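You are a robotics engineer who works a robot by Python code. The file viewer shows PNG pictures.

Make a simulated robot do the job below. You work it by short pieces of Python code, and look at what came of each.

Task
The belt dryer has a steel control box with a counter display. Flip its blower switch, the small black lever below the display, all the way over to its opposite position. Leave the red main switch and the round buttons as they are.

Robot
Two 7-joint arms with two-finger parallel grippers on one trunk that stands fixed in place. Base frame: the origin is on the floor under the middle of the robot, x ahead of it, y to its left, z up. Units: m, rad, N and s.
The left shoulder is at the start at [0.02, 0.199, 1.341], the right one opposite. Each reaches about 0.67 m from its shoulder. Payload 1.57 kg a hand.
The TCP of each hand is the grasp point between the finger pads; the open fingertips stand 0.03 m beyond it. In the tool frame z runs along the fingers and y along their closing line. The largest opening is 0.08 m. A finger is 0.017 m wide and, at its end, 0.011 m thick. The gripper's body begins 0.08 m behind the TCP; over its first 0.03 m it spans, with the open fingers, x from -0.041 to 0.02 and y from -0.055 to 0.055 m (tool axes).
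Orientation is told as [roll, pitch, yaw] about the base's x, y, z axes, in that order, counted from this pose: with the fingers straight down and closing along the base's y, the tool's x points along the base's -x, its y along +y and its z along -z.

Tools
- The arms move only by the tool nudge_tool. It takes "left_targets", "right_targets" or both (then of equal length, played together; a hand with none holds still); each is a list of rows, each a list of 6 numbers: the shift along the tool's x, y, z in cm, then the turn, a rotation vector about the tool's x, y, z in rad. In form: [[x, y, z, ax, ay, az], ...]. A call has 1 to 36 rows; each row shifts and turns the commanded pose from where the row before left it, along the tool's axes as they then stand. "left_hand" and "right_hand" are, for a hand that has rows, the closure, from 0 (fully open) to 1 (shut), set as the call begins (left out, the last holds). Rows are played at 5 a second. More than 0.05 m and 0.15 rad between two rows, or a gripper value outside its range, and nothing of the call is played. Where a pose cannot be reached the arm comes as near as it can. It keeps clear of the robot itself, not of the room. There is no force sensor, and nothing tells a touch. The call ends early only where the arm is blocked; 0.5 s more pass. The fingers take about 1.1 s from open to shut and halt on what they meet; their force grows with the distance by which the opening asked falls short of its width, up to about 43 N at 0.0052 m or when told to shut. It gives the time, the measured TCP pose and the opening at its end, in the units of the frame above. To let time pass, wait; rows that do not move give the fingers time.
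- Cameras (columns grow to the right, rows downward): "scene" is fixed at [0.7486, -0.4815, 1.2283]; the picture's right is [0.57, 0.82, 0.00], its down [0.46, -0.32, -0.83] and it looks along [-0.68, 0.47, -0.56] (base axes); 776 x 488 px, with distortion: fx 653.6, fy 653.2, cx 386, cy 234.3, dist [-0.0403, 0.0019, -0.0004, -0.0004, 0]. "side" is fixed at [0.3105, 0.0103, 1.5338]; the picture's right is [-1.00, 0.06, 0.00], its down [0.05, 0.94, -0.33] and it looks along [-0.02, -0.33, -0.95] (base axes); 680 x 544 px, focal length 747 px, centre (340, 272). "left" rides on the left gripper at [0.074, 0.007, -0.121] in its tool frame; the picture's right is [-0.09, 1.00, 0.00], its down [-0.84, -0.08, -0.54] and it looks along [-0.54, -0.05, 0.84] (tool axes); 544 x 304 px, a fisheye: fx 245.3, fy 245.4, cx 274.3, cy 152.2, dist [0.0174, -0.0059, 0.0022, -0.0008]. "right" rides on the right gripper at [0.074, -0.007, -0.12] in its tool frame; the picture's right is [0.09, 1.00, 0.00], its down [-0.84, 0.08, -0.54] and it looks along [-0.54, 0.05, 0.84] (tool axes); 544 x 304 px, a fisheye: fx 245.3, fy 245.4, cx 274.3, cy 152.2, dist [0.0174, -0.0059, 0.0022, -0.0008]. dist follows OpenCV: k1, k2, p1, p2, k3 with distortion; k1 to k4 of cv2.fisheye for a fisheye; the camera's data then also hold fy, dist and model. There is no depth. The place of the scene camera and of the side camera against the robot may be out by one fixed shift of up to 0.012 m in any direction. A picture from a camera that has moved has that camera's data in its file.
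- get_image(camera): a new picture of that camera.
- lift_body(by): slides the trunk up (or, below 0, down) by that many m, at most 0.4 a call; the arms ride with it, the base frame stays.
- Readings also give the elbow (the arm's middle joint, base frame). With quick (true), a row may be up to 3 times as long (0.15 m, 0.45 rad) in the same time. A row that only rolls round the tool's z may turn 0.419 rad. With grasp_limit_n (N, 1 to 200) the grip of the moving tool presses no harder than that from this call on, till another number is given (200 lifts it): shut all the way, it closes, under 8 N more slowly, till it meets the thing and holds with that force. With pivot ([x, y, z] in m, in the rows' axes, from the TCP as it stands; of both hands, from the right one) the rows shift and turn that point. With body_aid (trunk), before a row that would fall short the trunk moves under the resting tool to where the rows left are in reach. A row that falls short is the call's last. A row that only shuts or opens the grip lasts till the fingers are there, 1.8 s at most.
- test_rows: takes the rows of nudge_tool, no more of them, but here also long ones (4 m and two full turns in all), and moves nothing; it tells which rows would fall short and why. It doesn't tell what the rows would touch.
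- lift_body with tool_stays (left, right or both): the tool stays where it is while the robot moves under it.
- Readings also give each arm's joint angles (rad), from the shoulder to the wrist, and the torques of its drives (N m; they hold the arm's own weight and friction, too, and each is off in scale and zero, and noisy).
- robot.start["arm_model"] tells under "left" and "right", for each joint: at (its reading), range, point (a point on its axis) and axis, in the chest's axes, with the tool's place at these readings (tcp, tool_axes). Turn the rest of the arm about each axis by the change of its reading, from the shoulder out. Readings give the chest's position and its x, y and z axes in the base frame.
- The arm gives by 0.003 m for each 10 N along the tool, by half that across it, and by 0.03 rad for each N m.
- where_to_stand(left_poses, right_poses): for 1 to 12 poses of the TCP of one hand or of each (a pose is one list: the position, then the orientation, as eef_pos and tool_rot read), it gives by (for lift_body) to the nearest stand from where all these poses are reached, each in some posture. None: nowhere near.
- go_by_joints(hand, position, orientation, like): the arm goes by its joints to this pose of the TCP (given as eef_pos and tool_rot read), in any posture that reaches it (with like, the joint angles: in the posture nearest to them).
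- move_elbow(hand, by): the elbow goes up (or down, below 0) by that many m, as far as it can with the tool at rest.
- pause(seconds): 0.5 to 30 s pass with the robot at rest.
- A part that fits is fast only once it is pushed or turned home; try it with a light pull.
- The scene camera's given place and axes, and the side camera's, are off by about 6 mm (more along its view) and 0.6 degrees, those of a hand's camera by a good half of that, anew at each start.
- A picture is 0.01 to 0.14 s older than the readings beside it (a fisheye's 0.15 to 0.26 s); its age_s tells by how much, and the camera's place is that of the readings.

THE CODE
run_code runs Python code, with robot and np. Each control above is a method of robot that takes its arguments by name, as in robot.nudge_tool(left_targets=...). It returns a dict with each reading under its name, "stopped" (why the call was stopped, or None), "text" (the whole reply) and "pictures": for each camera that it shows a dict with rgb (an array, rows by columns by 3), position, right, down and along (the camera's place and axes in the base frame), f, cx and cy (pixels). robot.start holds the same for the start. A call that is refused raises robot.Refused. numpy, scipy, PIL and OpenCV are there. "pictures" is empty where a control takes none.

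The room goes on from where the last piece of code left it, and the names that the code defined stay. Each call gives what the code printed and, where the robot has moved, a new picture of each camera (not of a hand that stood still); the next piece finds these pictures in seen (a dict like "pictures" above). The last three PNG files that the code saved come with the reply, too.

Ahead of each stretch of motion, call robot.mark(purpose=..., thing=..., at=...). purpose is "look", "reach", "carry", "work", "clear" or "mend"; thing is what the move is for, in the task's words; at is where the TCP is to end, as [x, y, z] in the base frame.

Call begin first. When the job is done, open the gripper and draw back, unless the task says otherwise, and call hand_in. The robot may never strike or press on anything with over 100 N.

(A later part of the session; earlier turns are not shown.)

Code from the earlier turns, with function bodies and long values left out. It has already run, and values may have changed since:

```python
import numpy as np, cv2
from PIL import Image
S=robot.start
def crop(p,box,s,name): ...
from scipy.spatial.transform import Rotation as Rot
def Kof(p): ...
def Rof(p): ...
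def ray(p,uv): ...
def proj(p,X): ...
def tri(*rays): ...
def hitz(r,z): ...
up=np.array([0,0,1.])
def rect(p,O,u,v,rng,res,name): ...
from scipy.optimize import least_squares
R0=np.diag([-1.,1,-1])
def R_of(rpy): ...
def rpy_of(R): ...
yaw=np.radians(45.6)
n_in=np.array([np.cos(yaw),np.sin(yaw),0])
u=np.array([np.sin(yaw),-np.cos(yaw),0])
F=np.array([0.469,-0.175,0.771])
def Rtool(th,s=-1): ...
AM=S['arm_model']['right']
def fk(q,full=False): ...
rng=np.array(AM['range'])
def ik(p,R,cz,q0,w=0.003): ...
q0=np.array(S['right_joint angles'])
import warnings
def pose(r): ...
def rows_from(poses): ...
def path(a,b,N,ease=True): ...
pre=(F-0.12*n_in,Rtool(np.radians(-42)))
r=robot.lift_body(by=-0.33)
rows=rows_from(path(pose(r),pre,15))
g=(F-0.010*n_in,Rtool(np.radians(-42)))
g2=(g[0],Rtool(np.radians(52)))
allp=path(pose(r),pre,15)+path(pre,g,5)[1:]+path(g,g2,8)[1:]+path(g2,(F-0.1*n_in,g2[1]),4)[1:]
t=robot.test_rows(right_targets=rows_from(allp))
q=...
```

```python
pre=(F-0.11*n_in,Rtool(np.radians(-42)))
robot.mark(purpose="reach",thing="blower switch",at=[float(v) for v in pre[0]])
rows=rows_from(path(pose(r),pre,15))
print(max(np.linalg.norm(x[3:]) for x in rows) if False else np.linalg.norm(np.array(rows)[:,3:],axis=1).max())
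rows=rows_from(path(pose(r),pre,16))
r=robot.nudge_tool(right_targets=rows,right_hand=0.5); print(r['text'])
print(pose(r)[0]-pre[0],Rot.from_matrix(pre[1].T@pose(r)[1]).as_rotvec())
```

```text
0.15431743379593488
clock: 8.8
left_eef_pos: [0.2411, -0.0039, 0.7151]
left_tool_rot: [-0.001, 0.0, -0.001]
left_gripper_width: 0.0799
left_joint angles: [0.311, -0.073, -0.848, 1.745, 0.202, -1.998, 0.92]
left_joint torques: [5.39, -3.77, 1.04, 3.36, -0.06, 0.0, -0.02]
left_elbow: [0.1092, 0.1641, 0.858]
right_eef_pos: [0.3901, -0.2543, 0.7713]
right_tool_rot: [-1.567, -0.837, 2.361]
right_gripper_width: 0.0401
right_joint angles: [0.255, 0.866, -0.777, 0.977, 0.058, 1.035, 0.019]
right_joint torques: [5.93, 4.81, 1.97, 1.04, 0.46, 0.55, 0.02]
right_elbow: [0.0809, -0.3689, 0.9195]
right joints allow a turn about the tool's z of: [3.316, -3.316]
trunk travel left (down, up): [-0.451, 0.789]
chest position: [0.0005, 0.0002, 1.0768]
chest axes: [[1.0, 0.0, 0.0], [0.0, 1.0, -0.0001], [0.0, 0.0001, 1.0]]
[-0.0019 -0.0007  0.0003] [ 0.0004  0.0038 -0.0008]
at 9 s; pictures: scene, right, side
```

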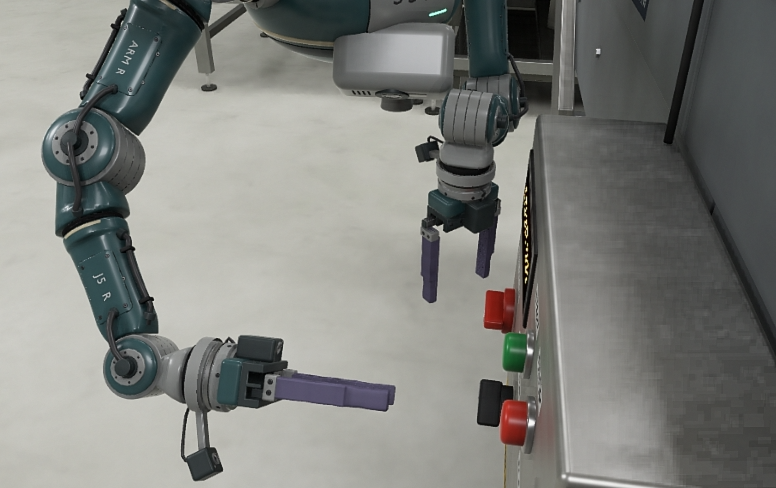

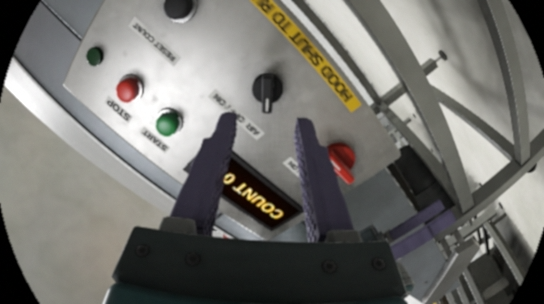

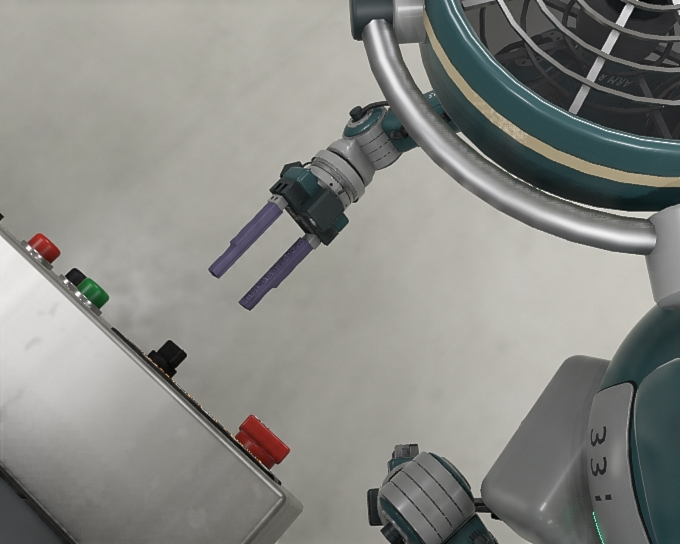

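```python
A1=dict(seen); r1=r
A1['right']=robot.get_image(camera='right')['pictures']['right']
print({k:v for k,v in A1['right'].items() if k!='rgb'})
O=F+0.032*n_in
rect(A1['right'],O,u,up,(-0.22,0.27,-0.09,0.22),0.0004,'a.png')
crop(A1['right'],(210,55,330,155),9,'b.png')
im=rect(A1['right'],F,u,up,(-0.05,0.05,-0.05,0.05),0.0001,None)
im=(255*(im/255.)**0.6).astype(np.uint8)
Image.fromarray(im).save('c.png')
```

```text
{'position': array([ 0.3439, -0.3776,  0.7205]), 'right': array([-0.4859,  0.4759, -0.7331]), 'down': array([-0.818 ,  0.0476,  0.5731]), 'along': array([0.3076, 0.8782, 0.3662]), 'f': 245.3, 'cx': 274.3, 'cy': 152.2, 'fy': 245.4, 'dist': array([ 0.0174, -0.0059,  0.0022, -0.0008]), 'model': 'fisheye', 'age_s': 0.215}
at 9 s; pictures: a.png, b.png, c.png
```

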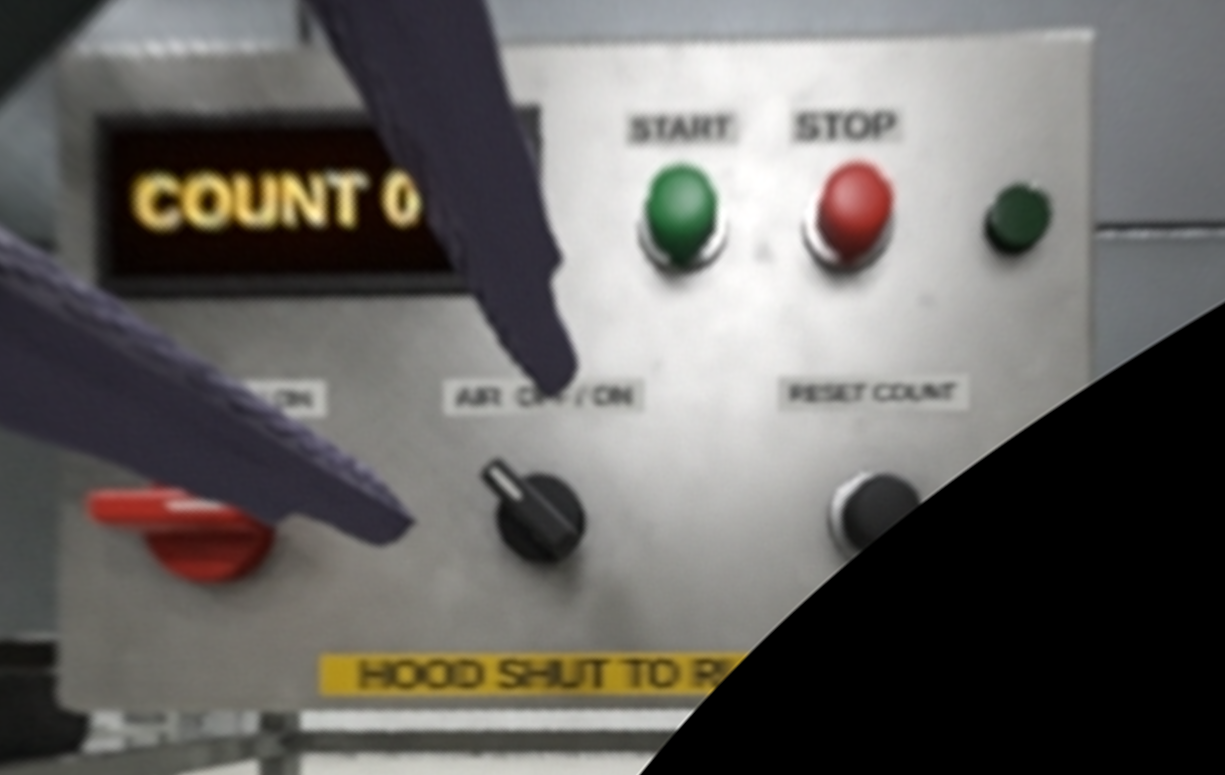

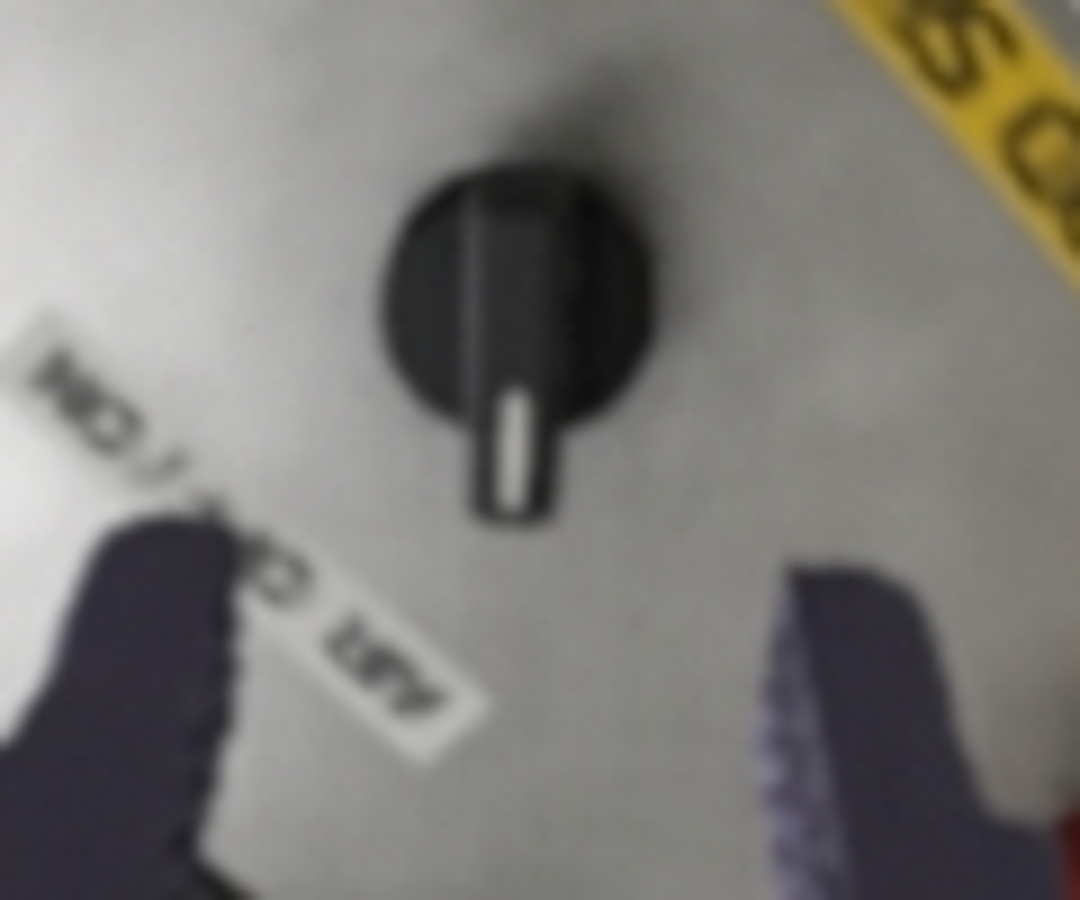

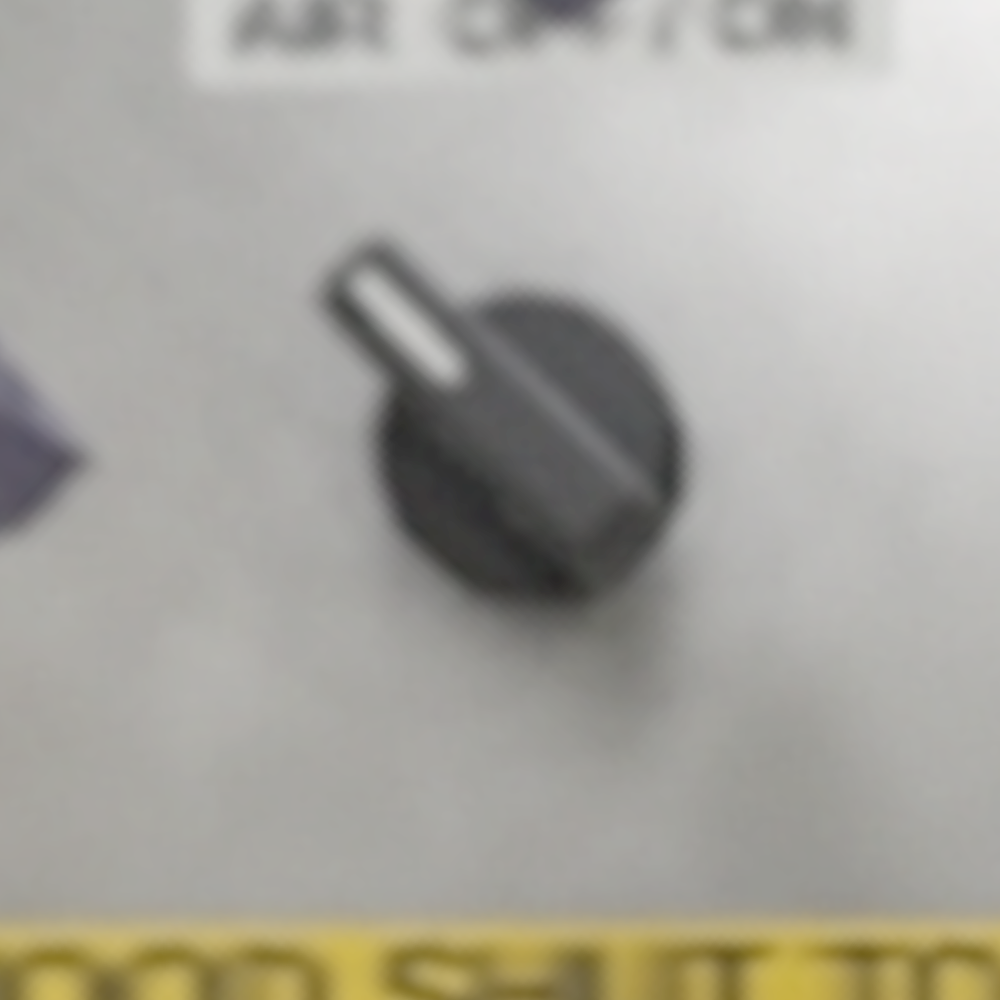

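```python
from PIL import ImageDraw
def box_edges(c,R,h):
    V=np.array([[i,j,k] for i in(-1,1) for j in(-1,1) for k in(-1,1)])*h@R.T+c
    return [(V[a],V[b]) for a in range(8) for b in range(a+1,8) if bin(a^b).count('1')==1]
def circ(c,rad,N=32):
    pts=[c+rad*(np.cos(t)*u+np.sin(t)*up) for t in np.linspace(0,2*np.pi,N+1)]
    return list(zip(pts[:-1],pts[1:]))
def finger_edges(r):
    p,R=pose(r); w=r['right_gripper_width']; E=[]
    for s in(-1,1): E+=box_edges(p+R@np.array([0,s*(w/2+0.0055),0.015]),R,np.array([0.0085,0.0055,0.015]))
    return E
def lever_edges(F,th,L=0.042,T=0.011,H=0.020,B=0.012,rad=0.0175):
    return box_edges(F+H/2*n_in,Rtool(th),np.array([L/2,T/2,H/2]))+circ(F+H*n_in,rad)+circ(F+(H+B)*n_in,rad)
def overlay(p,box,s,Es,name,gamma=0.7):
    im=Image.fromarray((255*(p['rgb']/255.)**gamma).astype(np.uint8)).crop(box); im=im.resize((im.width*s,im.height*s),Image.BICUBIC)
    d=ImageDraw.Draw(im)
    for E,col in zip(Es,['lime','red','cyan']):
        for a,b in E:
            uv=(proj(p,np.linspace(a,b,4))+0.5-np.array(box[:2]))*s; d.line([tuple(x) for x in uv],fill=col,width=1)
    im.save(name)
Es=[finger_edges(r1),lever_edges(F,np.radians(-41))]
overlay(A1['right'],(200,55,340,175),8,Es,'a.png')
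overlay(A1['scene'],(330,350,540,450),6,Es,'b.png')
overlay(A1['side'],(135,240,285,390),7,Es,'c.png')
```

```text
at 9 s; pictures: a.png, b.png, c.png
```

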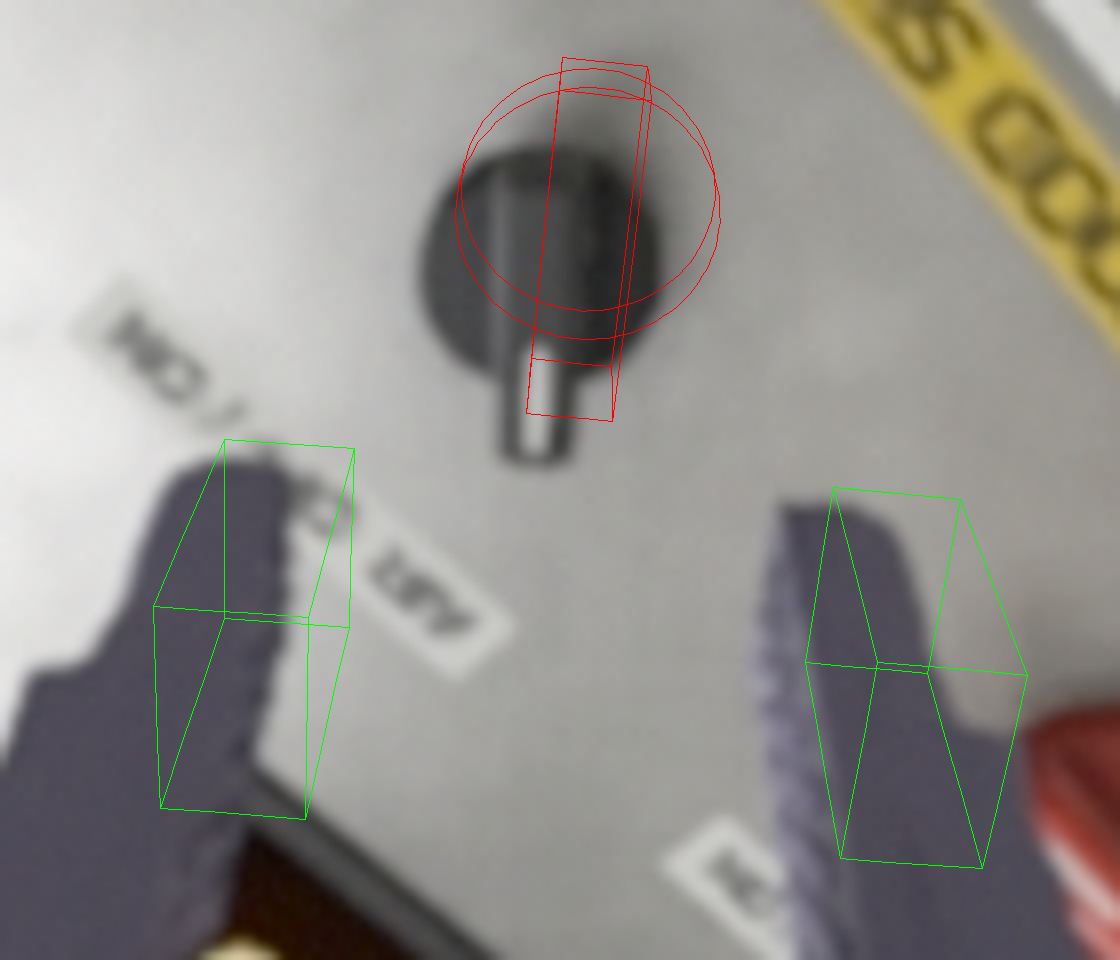

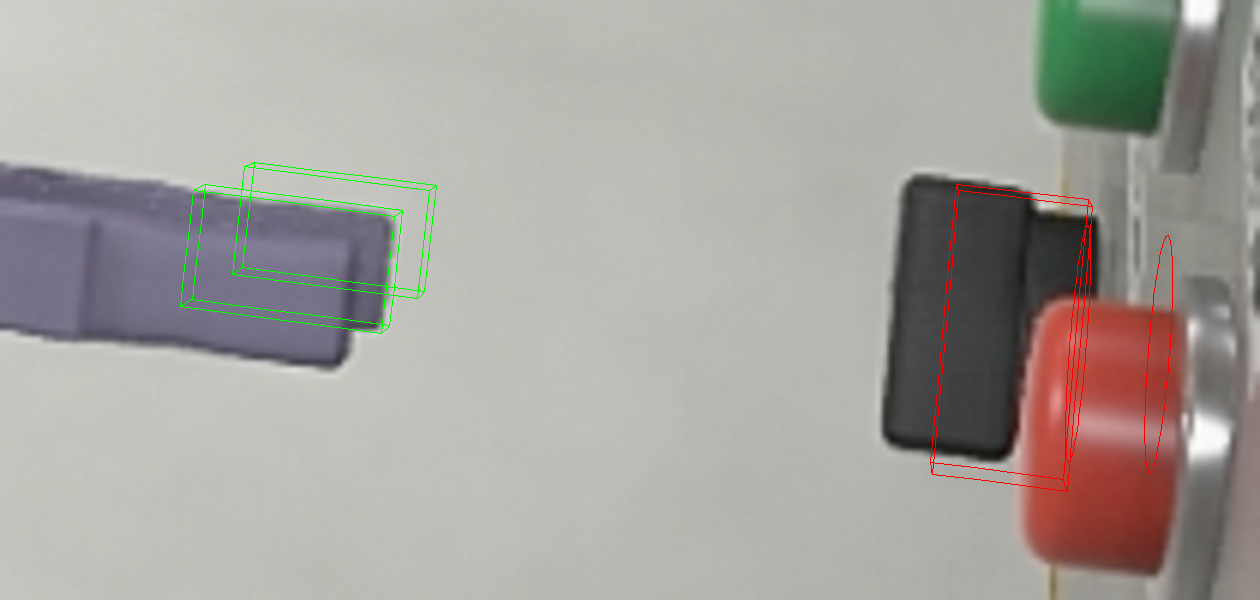

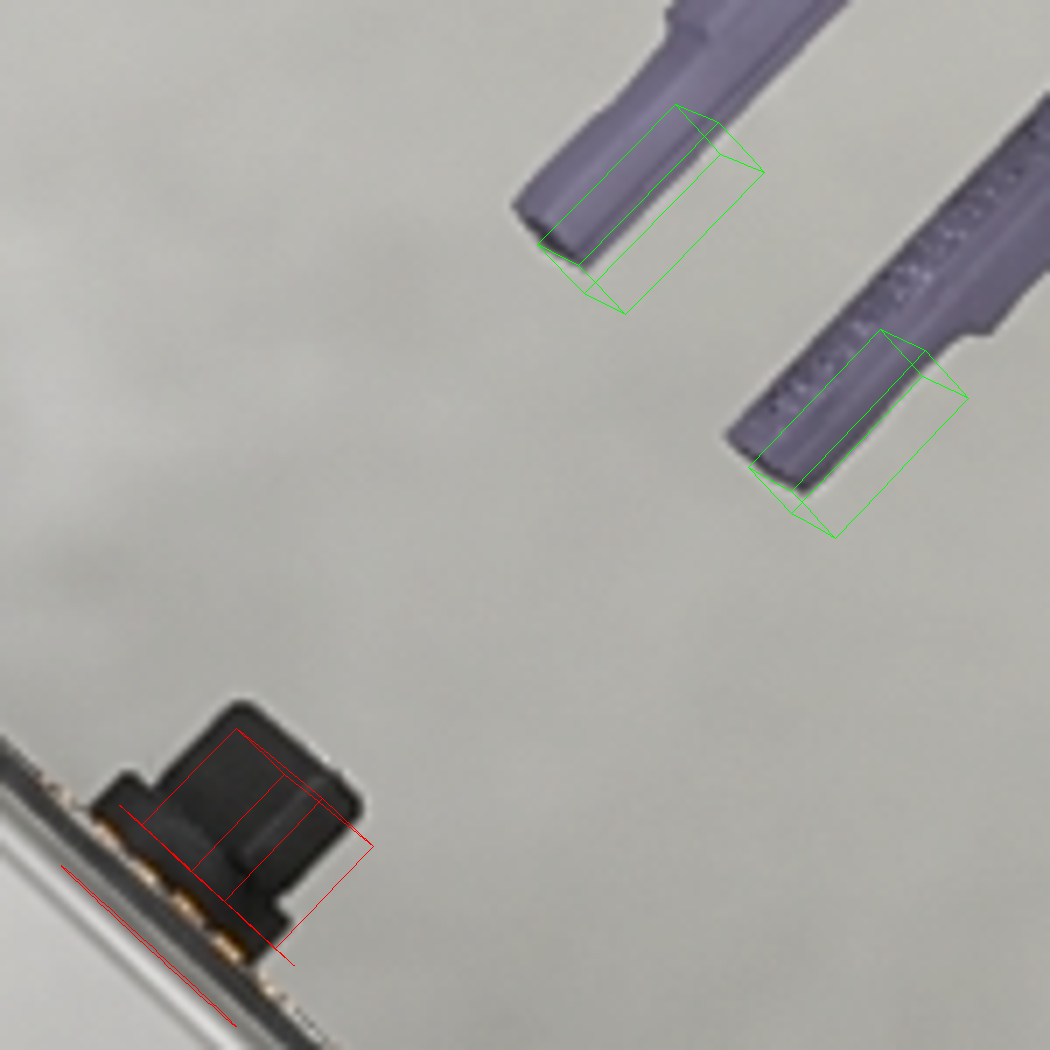

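```python
th0=np.radians(-41)
F1=F-0.0065*Rtool(th0)[:,0]-0.001*n_in
print(F1)
cmd=pre
near=(F1-0.040*n_in,Rtool(th0))
robot.mark(purpose="reach",thing="blower switch",at=[float(v) for v in F1-0.013*n_in])
r=robot.nudge_tool(right_targets=rows_from(path(pose(r),near,5)),right_hand=0.6); print(r['text'])
print(near[1].T@(pose(r)[0]-near[0]),Rot.from_matrix(near[1].T@pose(r)[1]).as_rotvec())
r2=r
A2={c:robot.get_image(camera=c)['pictures'][c] for c in('right','scene','side')}
def shifted(p,du,dv):
    q=dict(p); q['cx']=p['cx']+du; q['cy']=p['cy']+dv; return q
Es=[finger_edges(r2),lever_edges(F1,th0)]
overlay(shifted(A2['right'],-7.2,1.5),(210,60,330,170),9,Es,'a.png')
overlay(shifted(A2['scene'],-7.8,5.3),(410,360,540,450),9,Es,'b.png')
overlay(shifted(A2['side'],-4.6,-5.9),(135,295,235,390),10,Es,'c.png')
```

```text
[ 0.4653 -0.1727  0.7759]
clock: 10.3
left_eef_pos: [0.2411, -0.0039, 0.7151]
left_tool_rot: [-0.001, 0.0, -0.001]
left_gripper_width: 0.0799
left_joint angles: [0.311, -0.073, -0.848, 1.745, 0.202, -1.998, 0.92]
left_joint torques: [5.43, -3.67, 1.09, 3.27, -0.03, 0.01, -0.04]
left_elbow: [0.1092, 0.1641, 0.858]
right_eef_pos: [0.4377, -0.2011, 0.7754]
right_tool_rot: [-1.57, -0.856, 2.363]
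right_gripper_width: 0.0319
right_joint angles: [0.408, 0.728, -0.834, 0.955, -0.009, 0.885, 0.072]
right_joint torques: [7.08, 4.1, 2.28, 1.89, 0.56, 0.42, -0.08]
right_elbow: [0.1121, -0.3428, 0.9098]
right joints allow a turn about the tool's z of: [3.316, -3.491]
trunk travel left (down, up): [-0.451, 0.789]
chest position: [0.0005, 0.0002, 1.0768]
chest axes: [[1.0, 0.0, 0.0], [0.0, 1.0, 0.0], [0.0, 0.0, 1.0]]
[0.0005 0.0002 0.0005] [0.002  0.0024 0.0008]
at 10 s; pictures: scene, right, side, a.png, b.png, c.png
```

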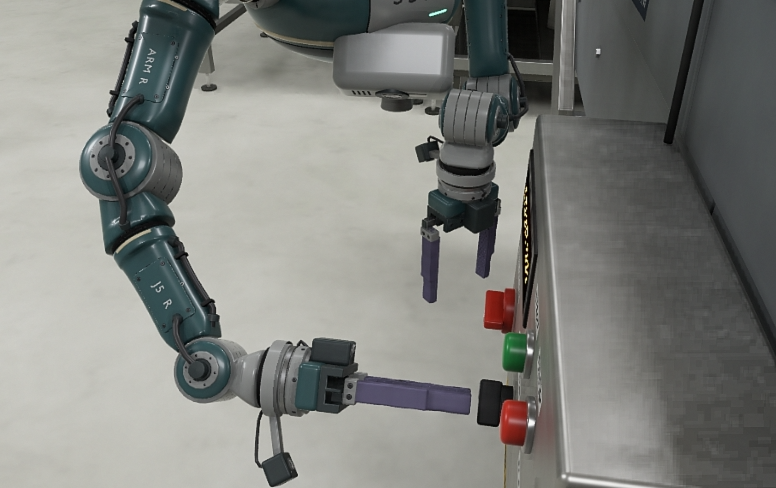

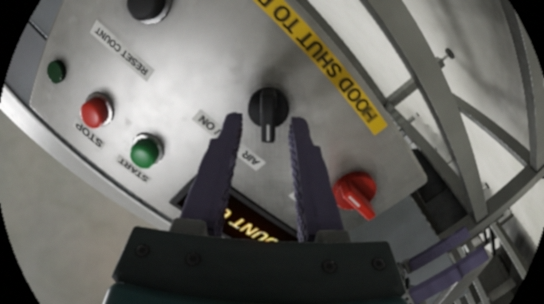

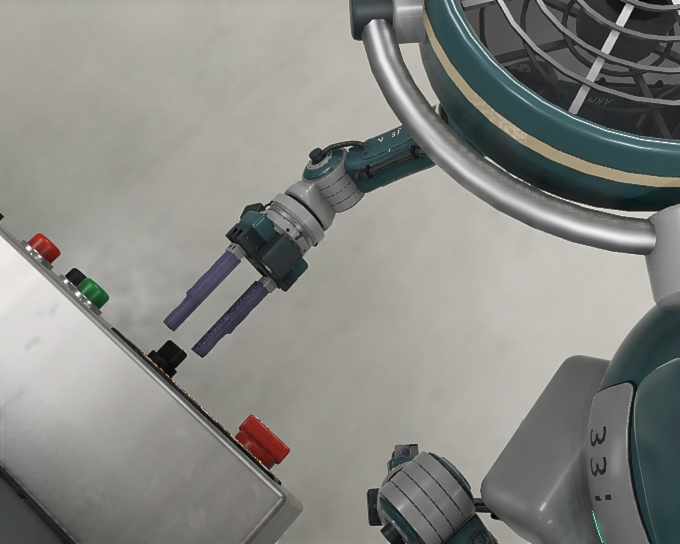

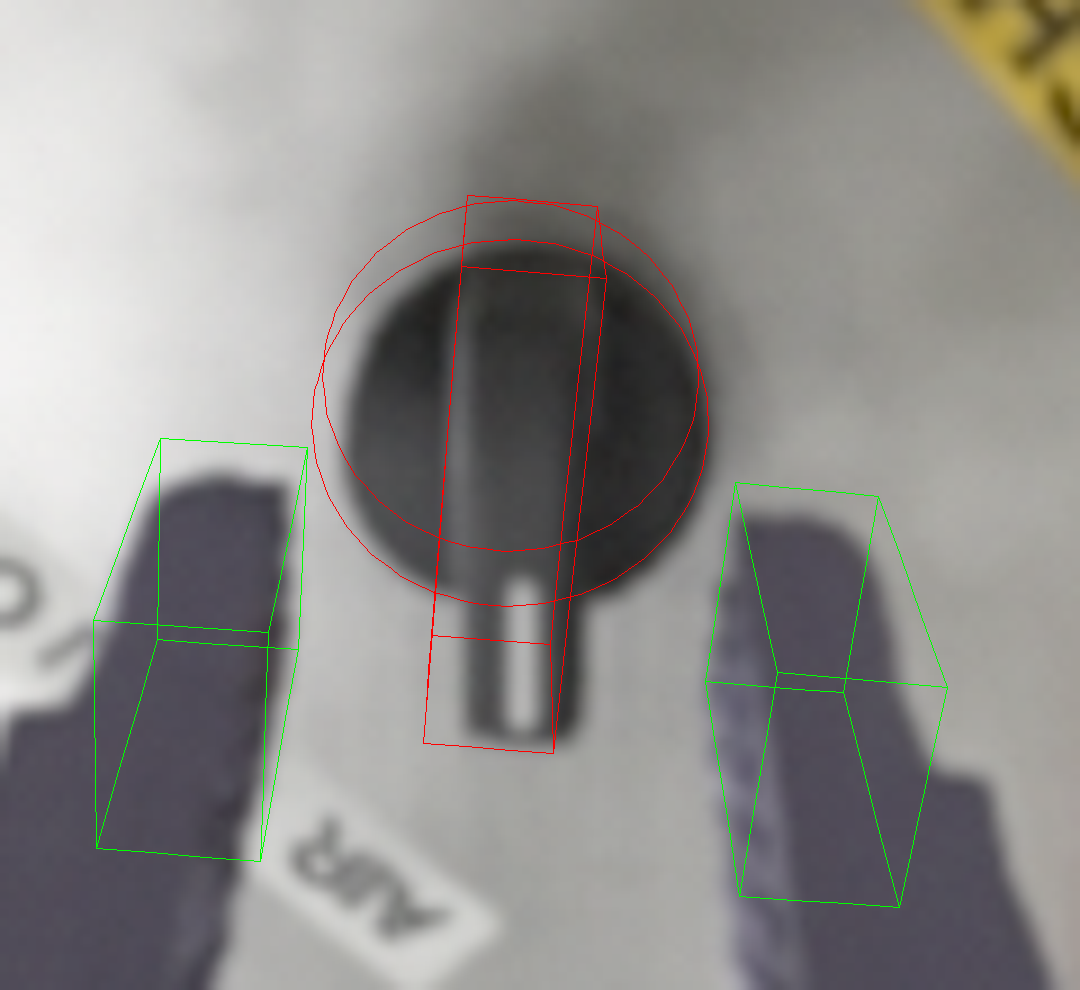

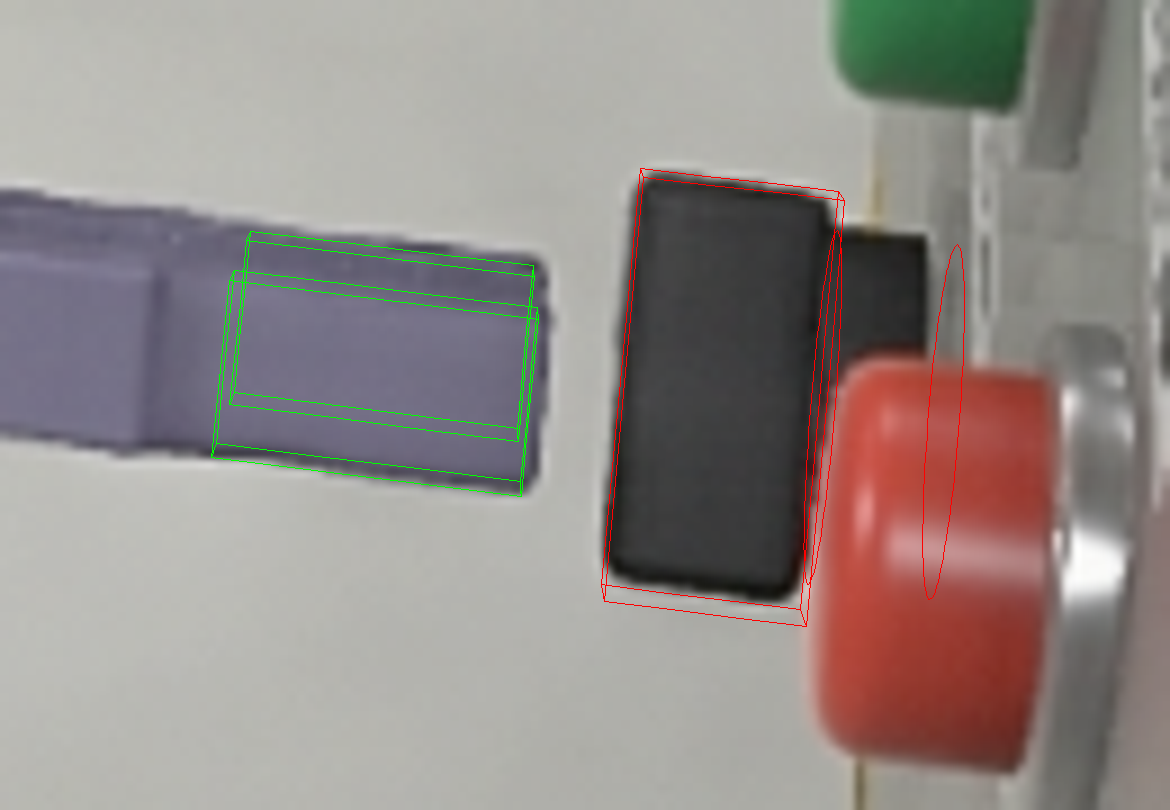

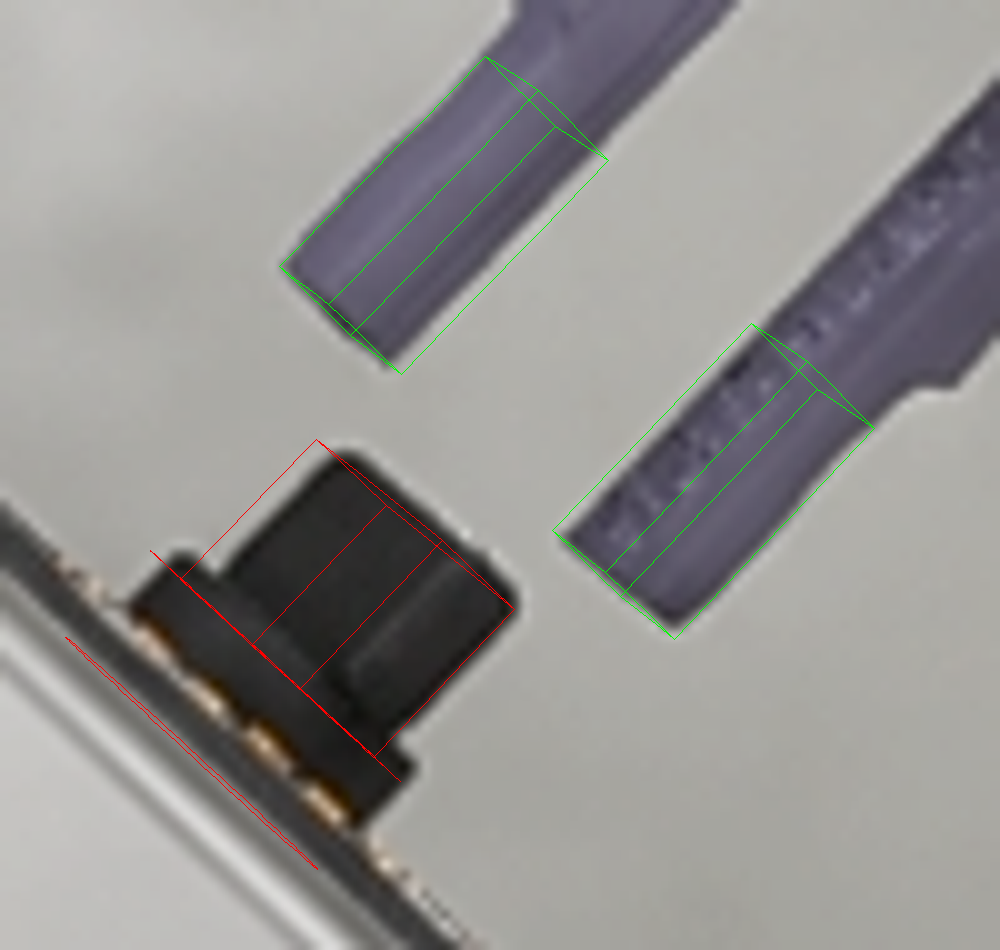

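```python
def stripe_angle(p,Fc,name=None):
    res=0.0001
    im=rect(p,Fc,u,up,(-0.04,0.04,-0.04,0.04),res,name)
    g=im.astype(float).mean(2)
    from scipy import ndimage as ni
    dark=g<70; lab,n=ni.label(dark); k=np.argmax(np.bincount(lab.ravel())[1:])+1
    body=ni.binary_fill_holes(lab==k); hole=body&~(lab==k)
    lab2,n2=ni.label(hole&(g>95))
    if n2==0: return None
    k=np.argmax(np.bincount(lab2.ravel())[1:])+1; yy,xx=np.nonzero(lab2==k)
    w,v=np.linalg.eigh(np.cov(xx,-yy)); d=v[:,1]*np.sign(v[1,1])
    return np.degrees(np.arctan2(d[0],d[1])),(xx.mean()*res-0.04,0.04-yy.mean()*res),len(xx)
def yellow_slope(p,Oc):
    im=rect(p,Oc,u,up,(-0.07,0.05,-0.10,-0.03),0.0002,None).astype(float)
    m=(im[...,0]-im[...,2])>45
    xs=[x for x in range(m.shape[1]) if m[:,x].sum()>10]; ys=[np.nonzero(m[:,x])[0].min() for x in xs]
    return np.degrees(np.arctan(np.polyfit(xs,ys,1)[0]))
for A in (A1,A2):
    p=shifted(A['right'],-7.2,1.5)
    print(stripe_angle(p,F1,'a.png'),yellow_slope(p,F1+0.03*n_in))
rect(shifted(A2['right'],-7.2,1.5),F1+0.03*n_in,u,up,(-0.22,0.27,-0.09,0.22),0.0004,'b.png');
```

```text
None -0.7583613612977949
None -0.740295540907836
at 10 s; pictures: a.png, b.png
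```

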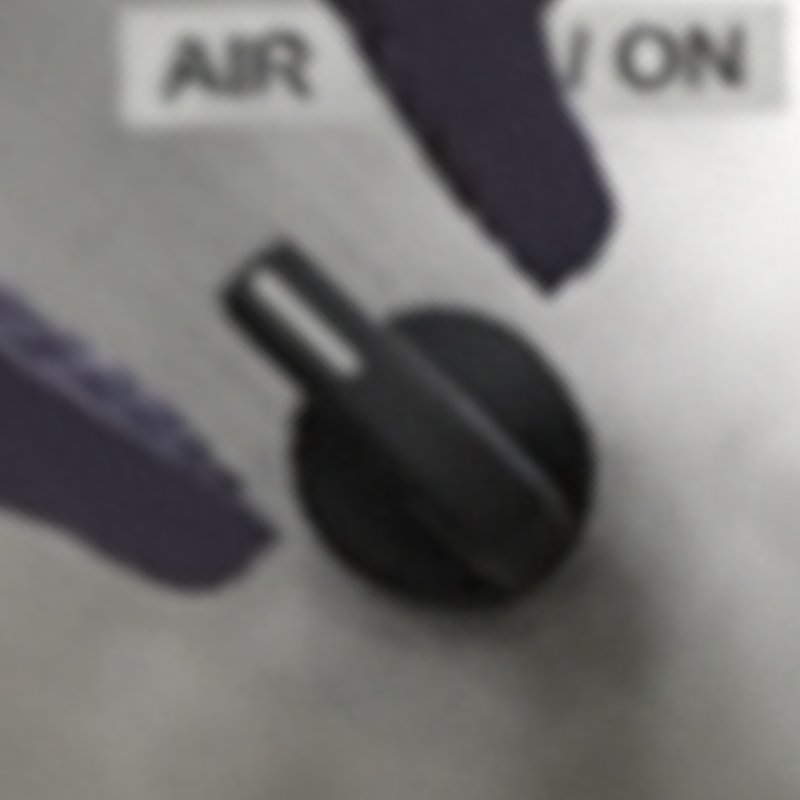

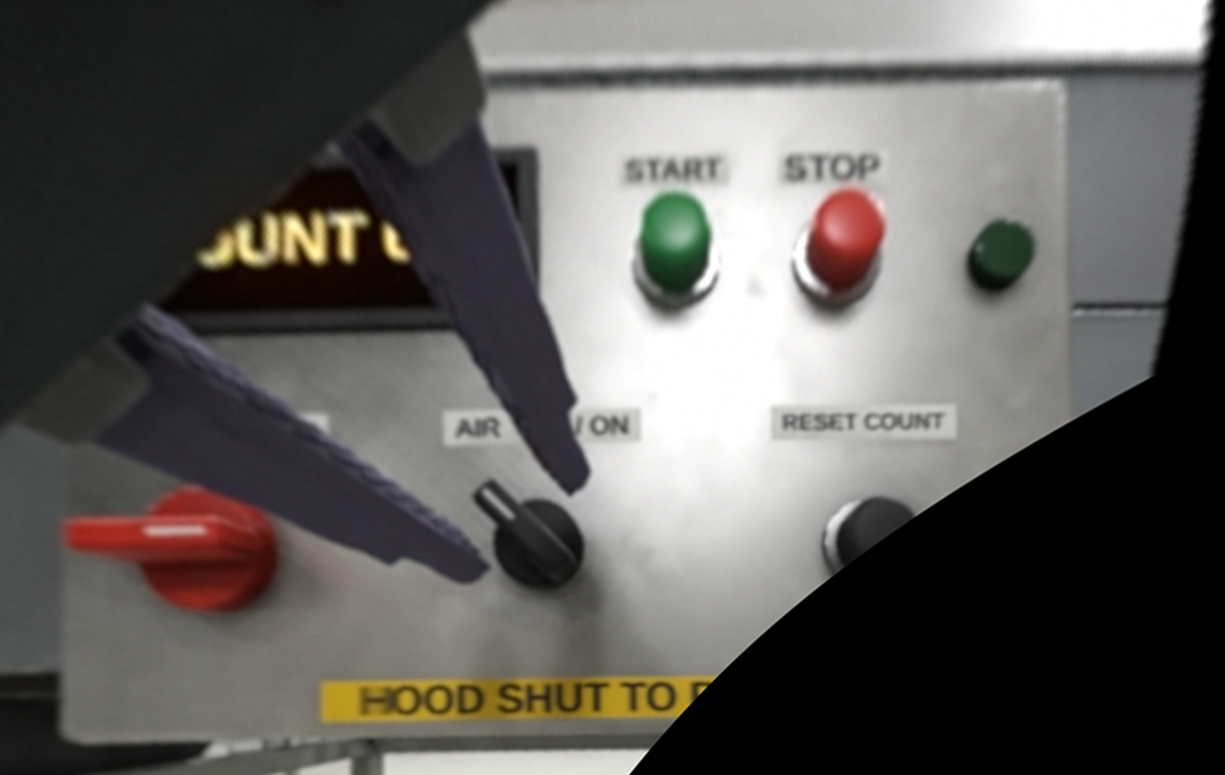

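```python
th0=np.radians(-44.5)
F2=F1+0.002*Rtool(th0)[:,1]
g=(F2-0.0145*n_in,Rtool(th0))
robot.mark(purpose="reach",thing="blower switch",at=[float(v) for v in g[0]])
r=robot.nudge_tool(right_targets=rows_from(path(near,g,3))); print(r['stopped'],g[1].T@(pose(r)[0]-g[0]),Rot.from_matrix(g[1].T@pose(r)[1]).as_rotvec())
if r['stopped'] is None:
    r=robot.nudge_tool(right_targets=[[0,0,0,0,0,0]],right_hand=1.0,grasp_limit_n=22); print(r['text'])
    print(g[1].T@(pose(r)[0]-g[0]),Rot.from_matrix(g[1].T@pose(r)[1]).as_rotvec())
r3=r
A3={c:robot.get_image(camera=c)['pictures'][c] for c in('right','scene','side')}
Es=[]
overlay(A3['right'],(210,60,330,170),9,Es,'a.png')
overlay(A3['scene'],(410,360,540,450),9,Es,'b.png')
overlay(A3['side'],(135,295,235,390),10,Es,'c.png')
```

```text
None [0.0001 0.0013 0.0012] [0.0011 0.0019 0.0009]
clock: 13.4
left_eef_pos: [0.2421, -0.0044, 0.7145]
left_tool_rot: [-0.001, 0.0, -0.001]
left_gripper_width: 0.0799
left_joint angles: [0.311, -0.073, -0.848, 1.745, 0.202, -1.998, 0.92]
left_joint torques: [5.47, -3.79, 1.06, 3.3, -0.03, -0.02, -0.03]
left_elbow: [0.1092, 0.1641, 0.858]
right_eef_pos: [0.4551, -0.1831, 0.7748]
right_tool_rot: [-1.58, -0.791, 2.369]
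right_gripper_width: 0.0109
right_joint angles: [0.466, 0.639, -0.841, 0.874, -0.045, 0.873, 0.012]
right_joint torques: [6.99, 2.35, 0.75, 1.44, -0.45, 0.21, -0.1]
right_elbow: [0.1298, -0.3246, 0.9053]
right joints allow a turn about the tool's z of: [3.316, -3.316]
trunk travel left (down, up): [-0.451, 0.789]
chest position: [-0.0001, -0.0007, 1.0768]
chest axes: [[1.0, 0.0, 0.0003], [0.0, 1.0, -0.0007], [-0.0003, 0.0007, 1.0]]
[ 0.0008 -0.0012 -0.    ] [ 0.0075 -0.0017 -0.0031]
at 13 s; pictures: scene, right, side, a.png, b.png, c.png
```

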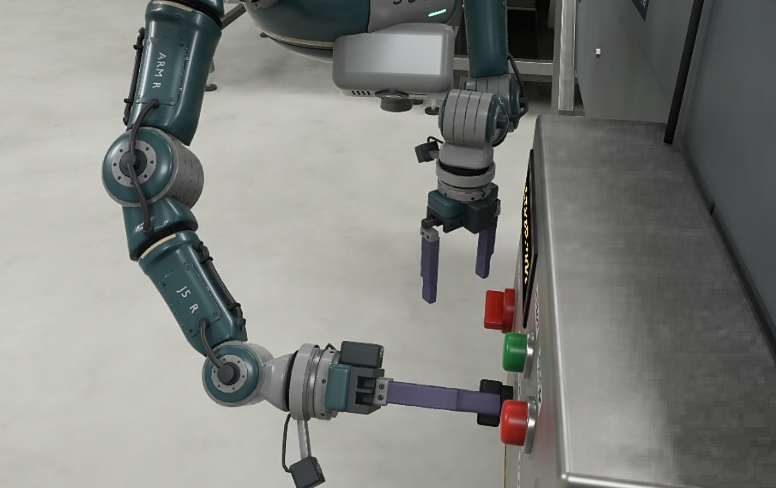

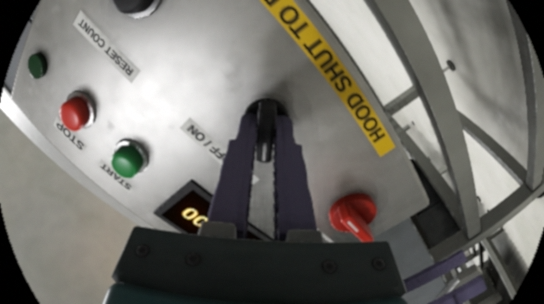

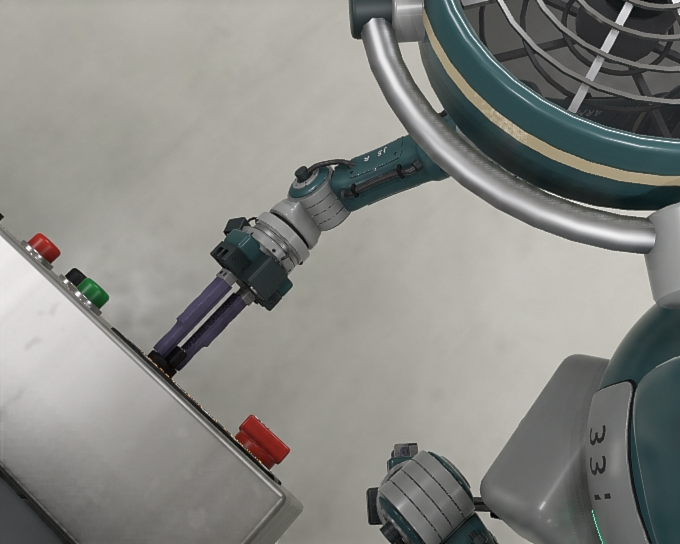

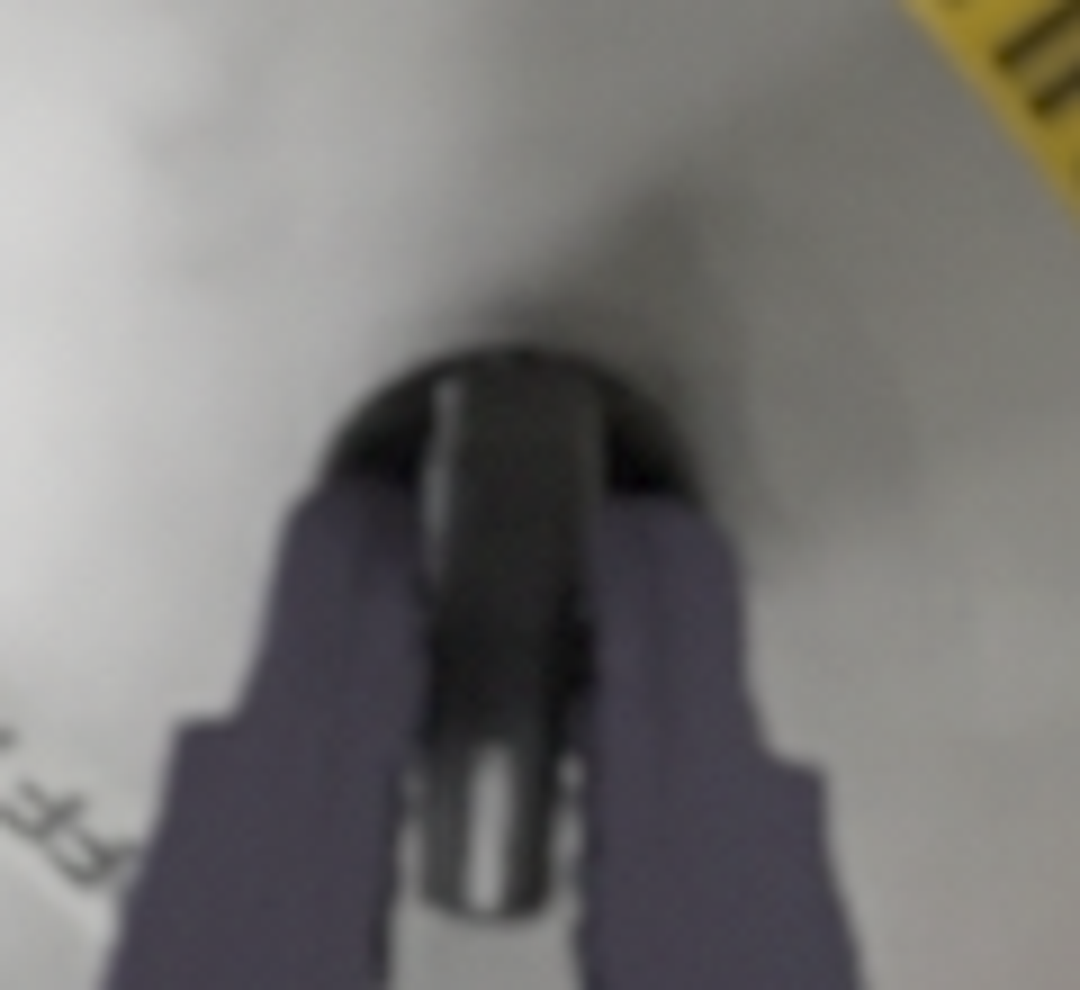

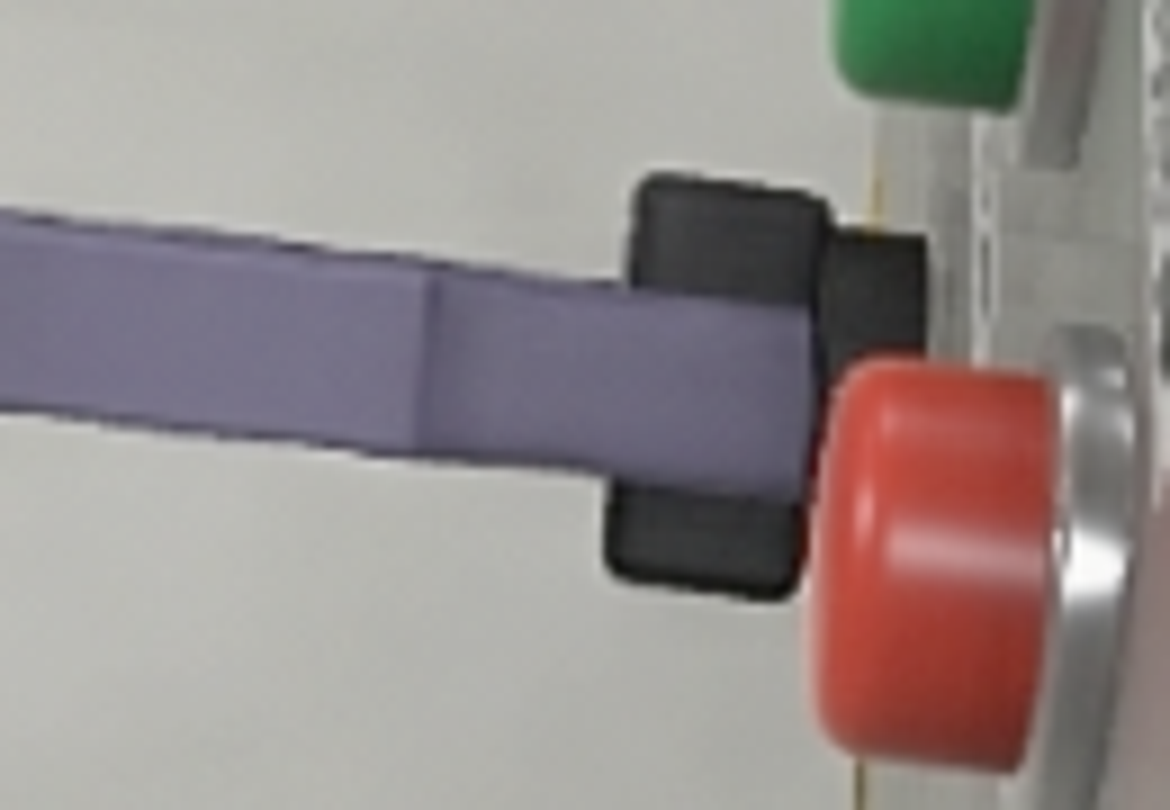

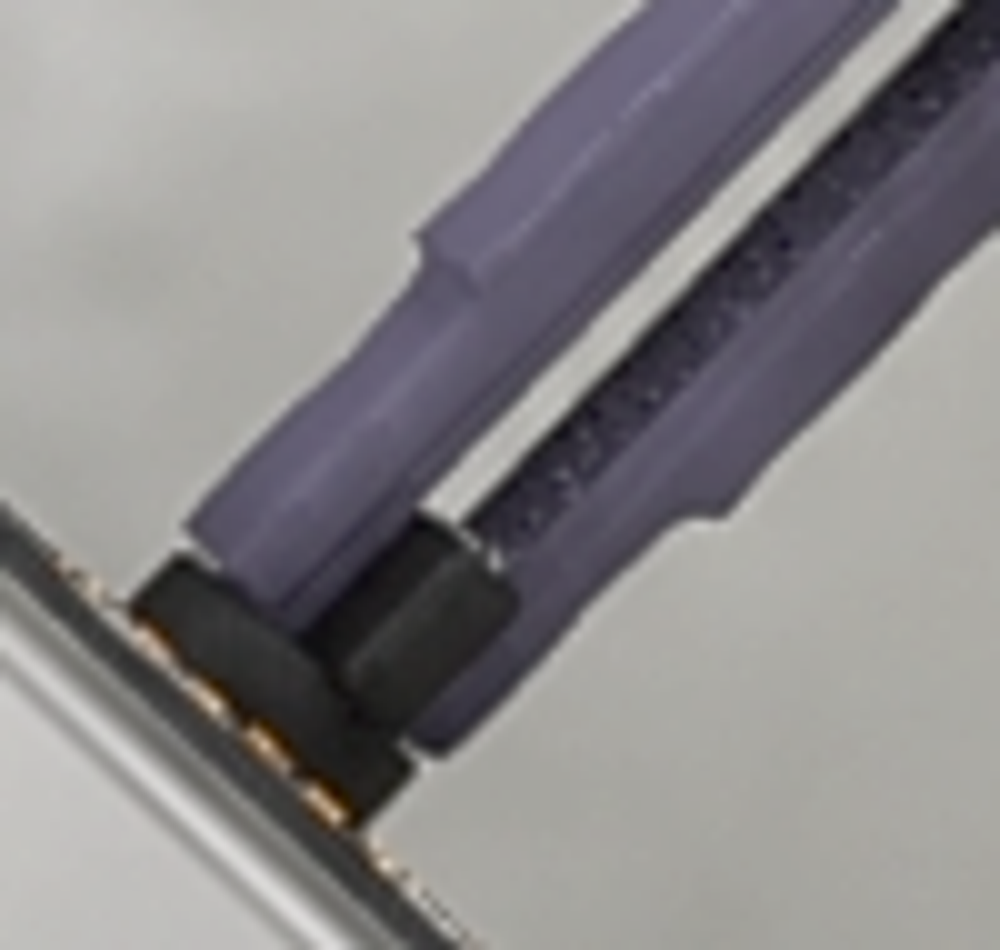

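```python
robot.mark(purpose="work",thing="blower switch",at=[float(v) for v in pose(r)[0]])
rows=[[0,-0.23,-0.03,0,0,0.06]]+[[0,0,0,0,0,a] for a in (0.15,0.2,0.2,0.2,0.2,0.2,0.17,0.11,0.06)]
print(np.degrees(sum(x[5] for x in rows)))
r=robot.nudge_tool(right_targets=rows); print(r['text'])
def hand_angle(r):
    b=-pose(r)[1][:,0]; return np.degrees(np.arctan2(b@u,b@up))
print(hand_angle(r),pose(r)[0]-pose(r3)[0])
r4=r
A4={c:robot.get_image(camera=c)['pictures'][c] for c in('right','scene','side')}
overlay(A4['right'],(210,60,330,170),9,[],'a.png')
rect(shifted(A4['right'],-7.2,1.5),F1+0.03*n_in,u,up,(-0.22,0.27,-0.09,0.22),0.0004,'b.png')
overlay(A4['side'],(135,295,235,390),10,[],'c.png')
```

```text
88.8084582452776
clock: 15.7
left_eef_pos: [0.2418, -0.0033, 0.7155]
left_tool_rot: [-0.001, 0.002, -0.001]
left_gripper_width: 0.0799
left_joint angles: [0.311, -0.073, -0.846, 1.744, 0.202, -1.997, 0.92]
left_joint torques: [5.86, -3.61, 1.02, 3.05, -0.05, 0.05, -0.03]
left_elbow: [0.1092, 0.1641, 0.858]
right_eef_pos: [0.4546, -0.1826, 0.7748]
right_tool_rot: [1.577, -0.791, -0.789]
right_gripper_width: 0.0109
right_joint angles: [0.565, 0.698, -1.115, 0.888, 0.255, 0.871, 1.435]
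right_joint torques: [8.58, 4.38, 1.95, 0.03, 0.59, -0.11, 0.1]
right_elbow: [0.1355, -0.3365, 0.9147]
right joints allow a turn about the tool's z of: [1.745, -4.887]
trunk travel left (down, up): [-0.451, 0.789]
chest position: [0.0001, 0.0002, 1.0787]
chest axes: [[1.0, 0.0, -0.0007], [0.0, 1.0, 0.0003], [0.0007, -0.0003, 1.0]]
44.6762013160383 [-0.0005  0.0005  0.    ]
at 16 s; pictures: scene, right, side, a.png, b.png, c.png
```

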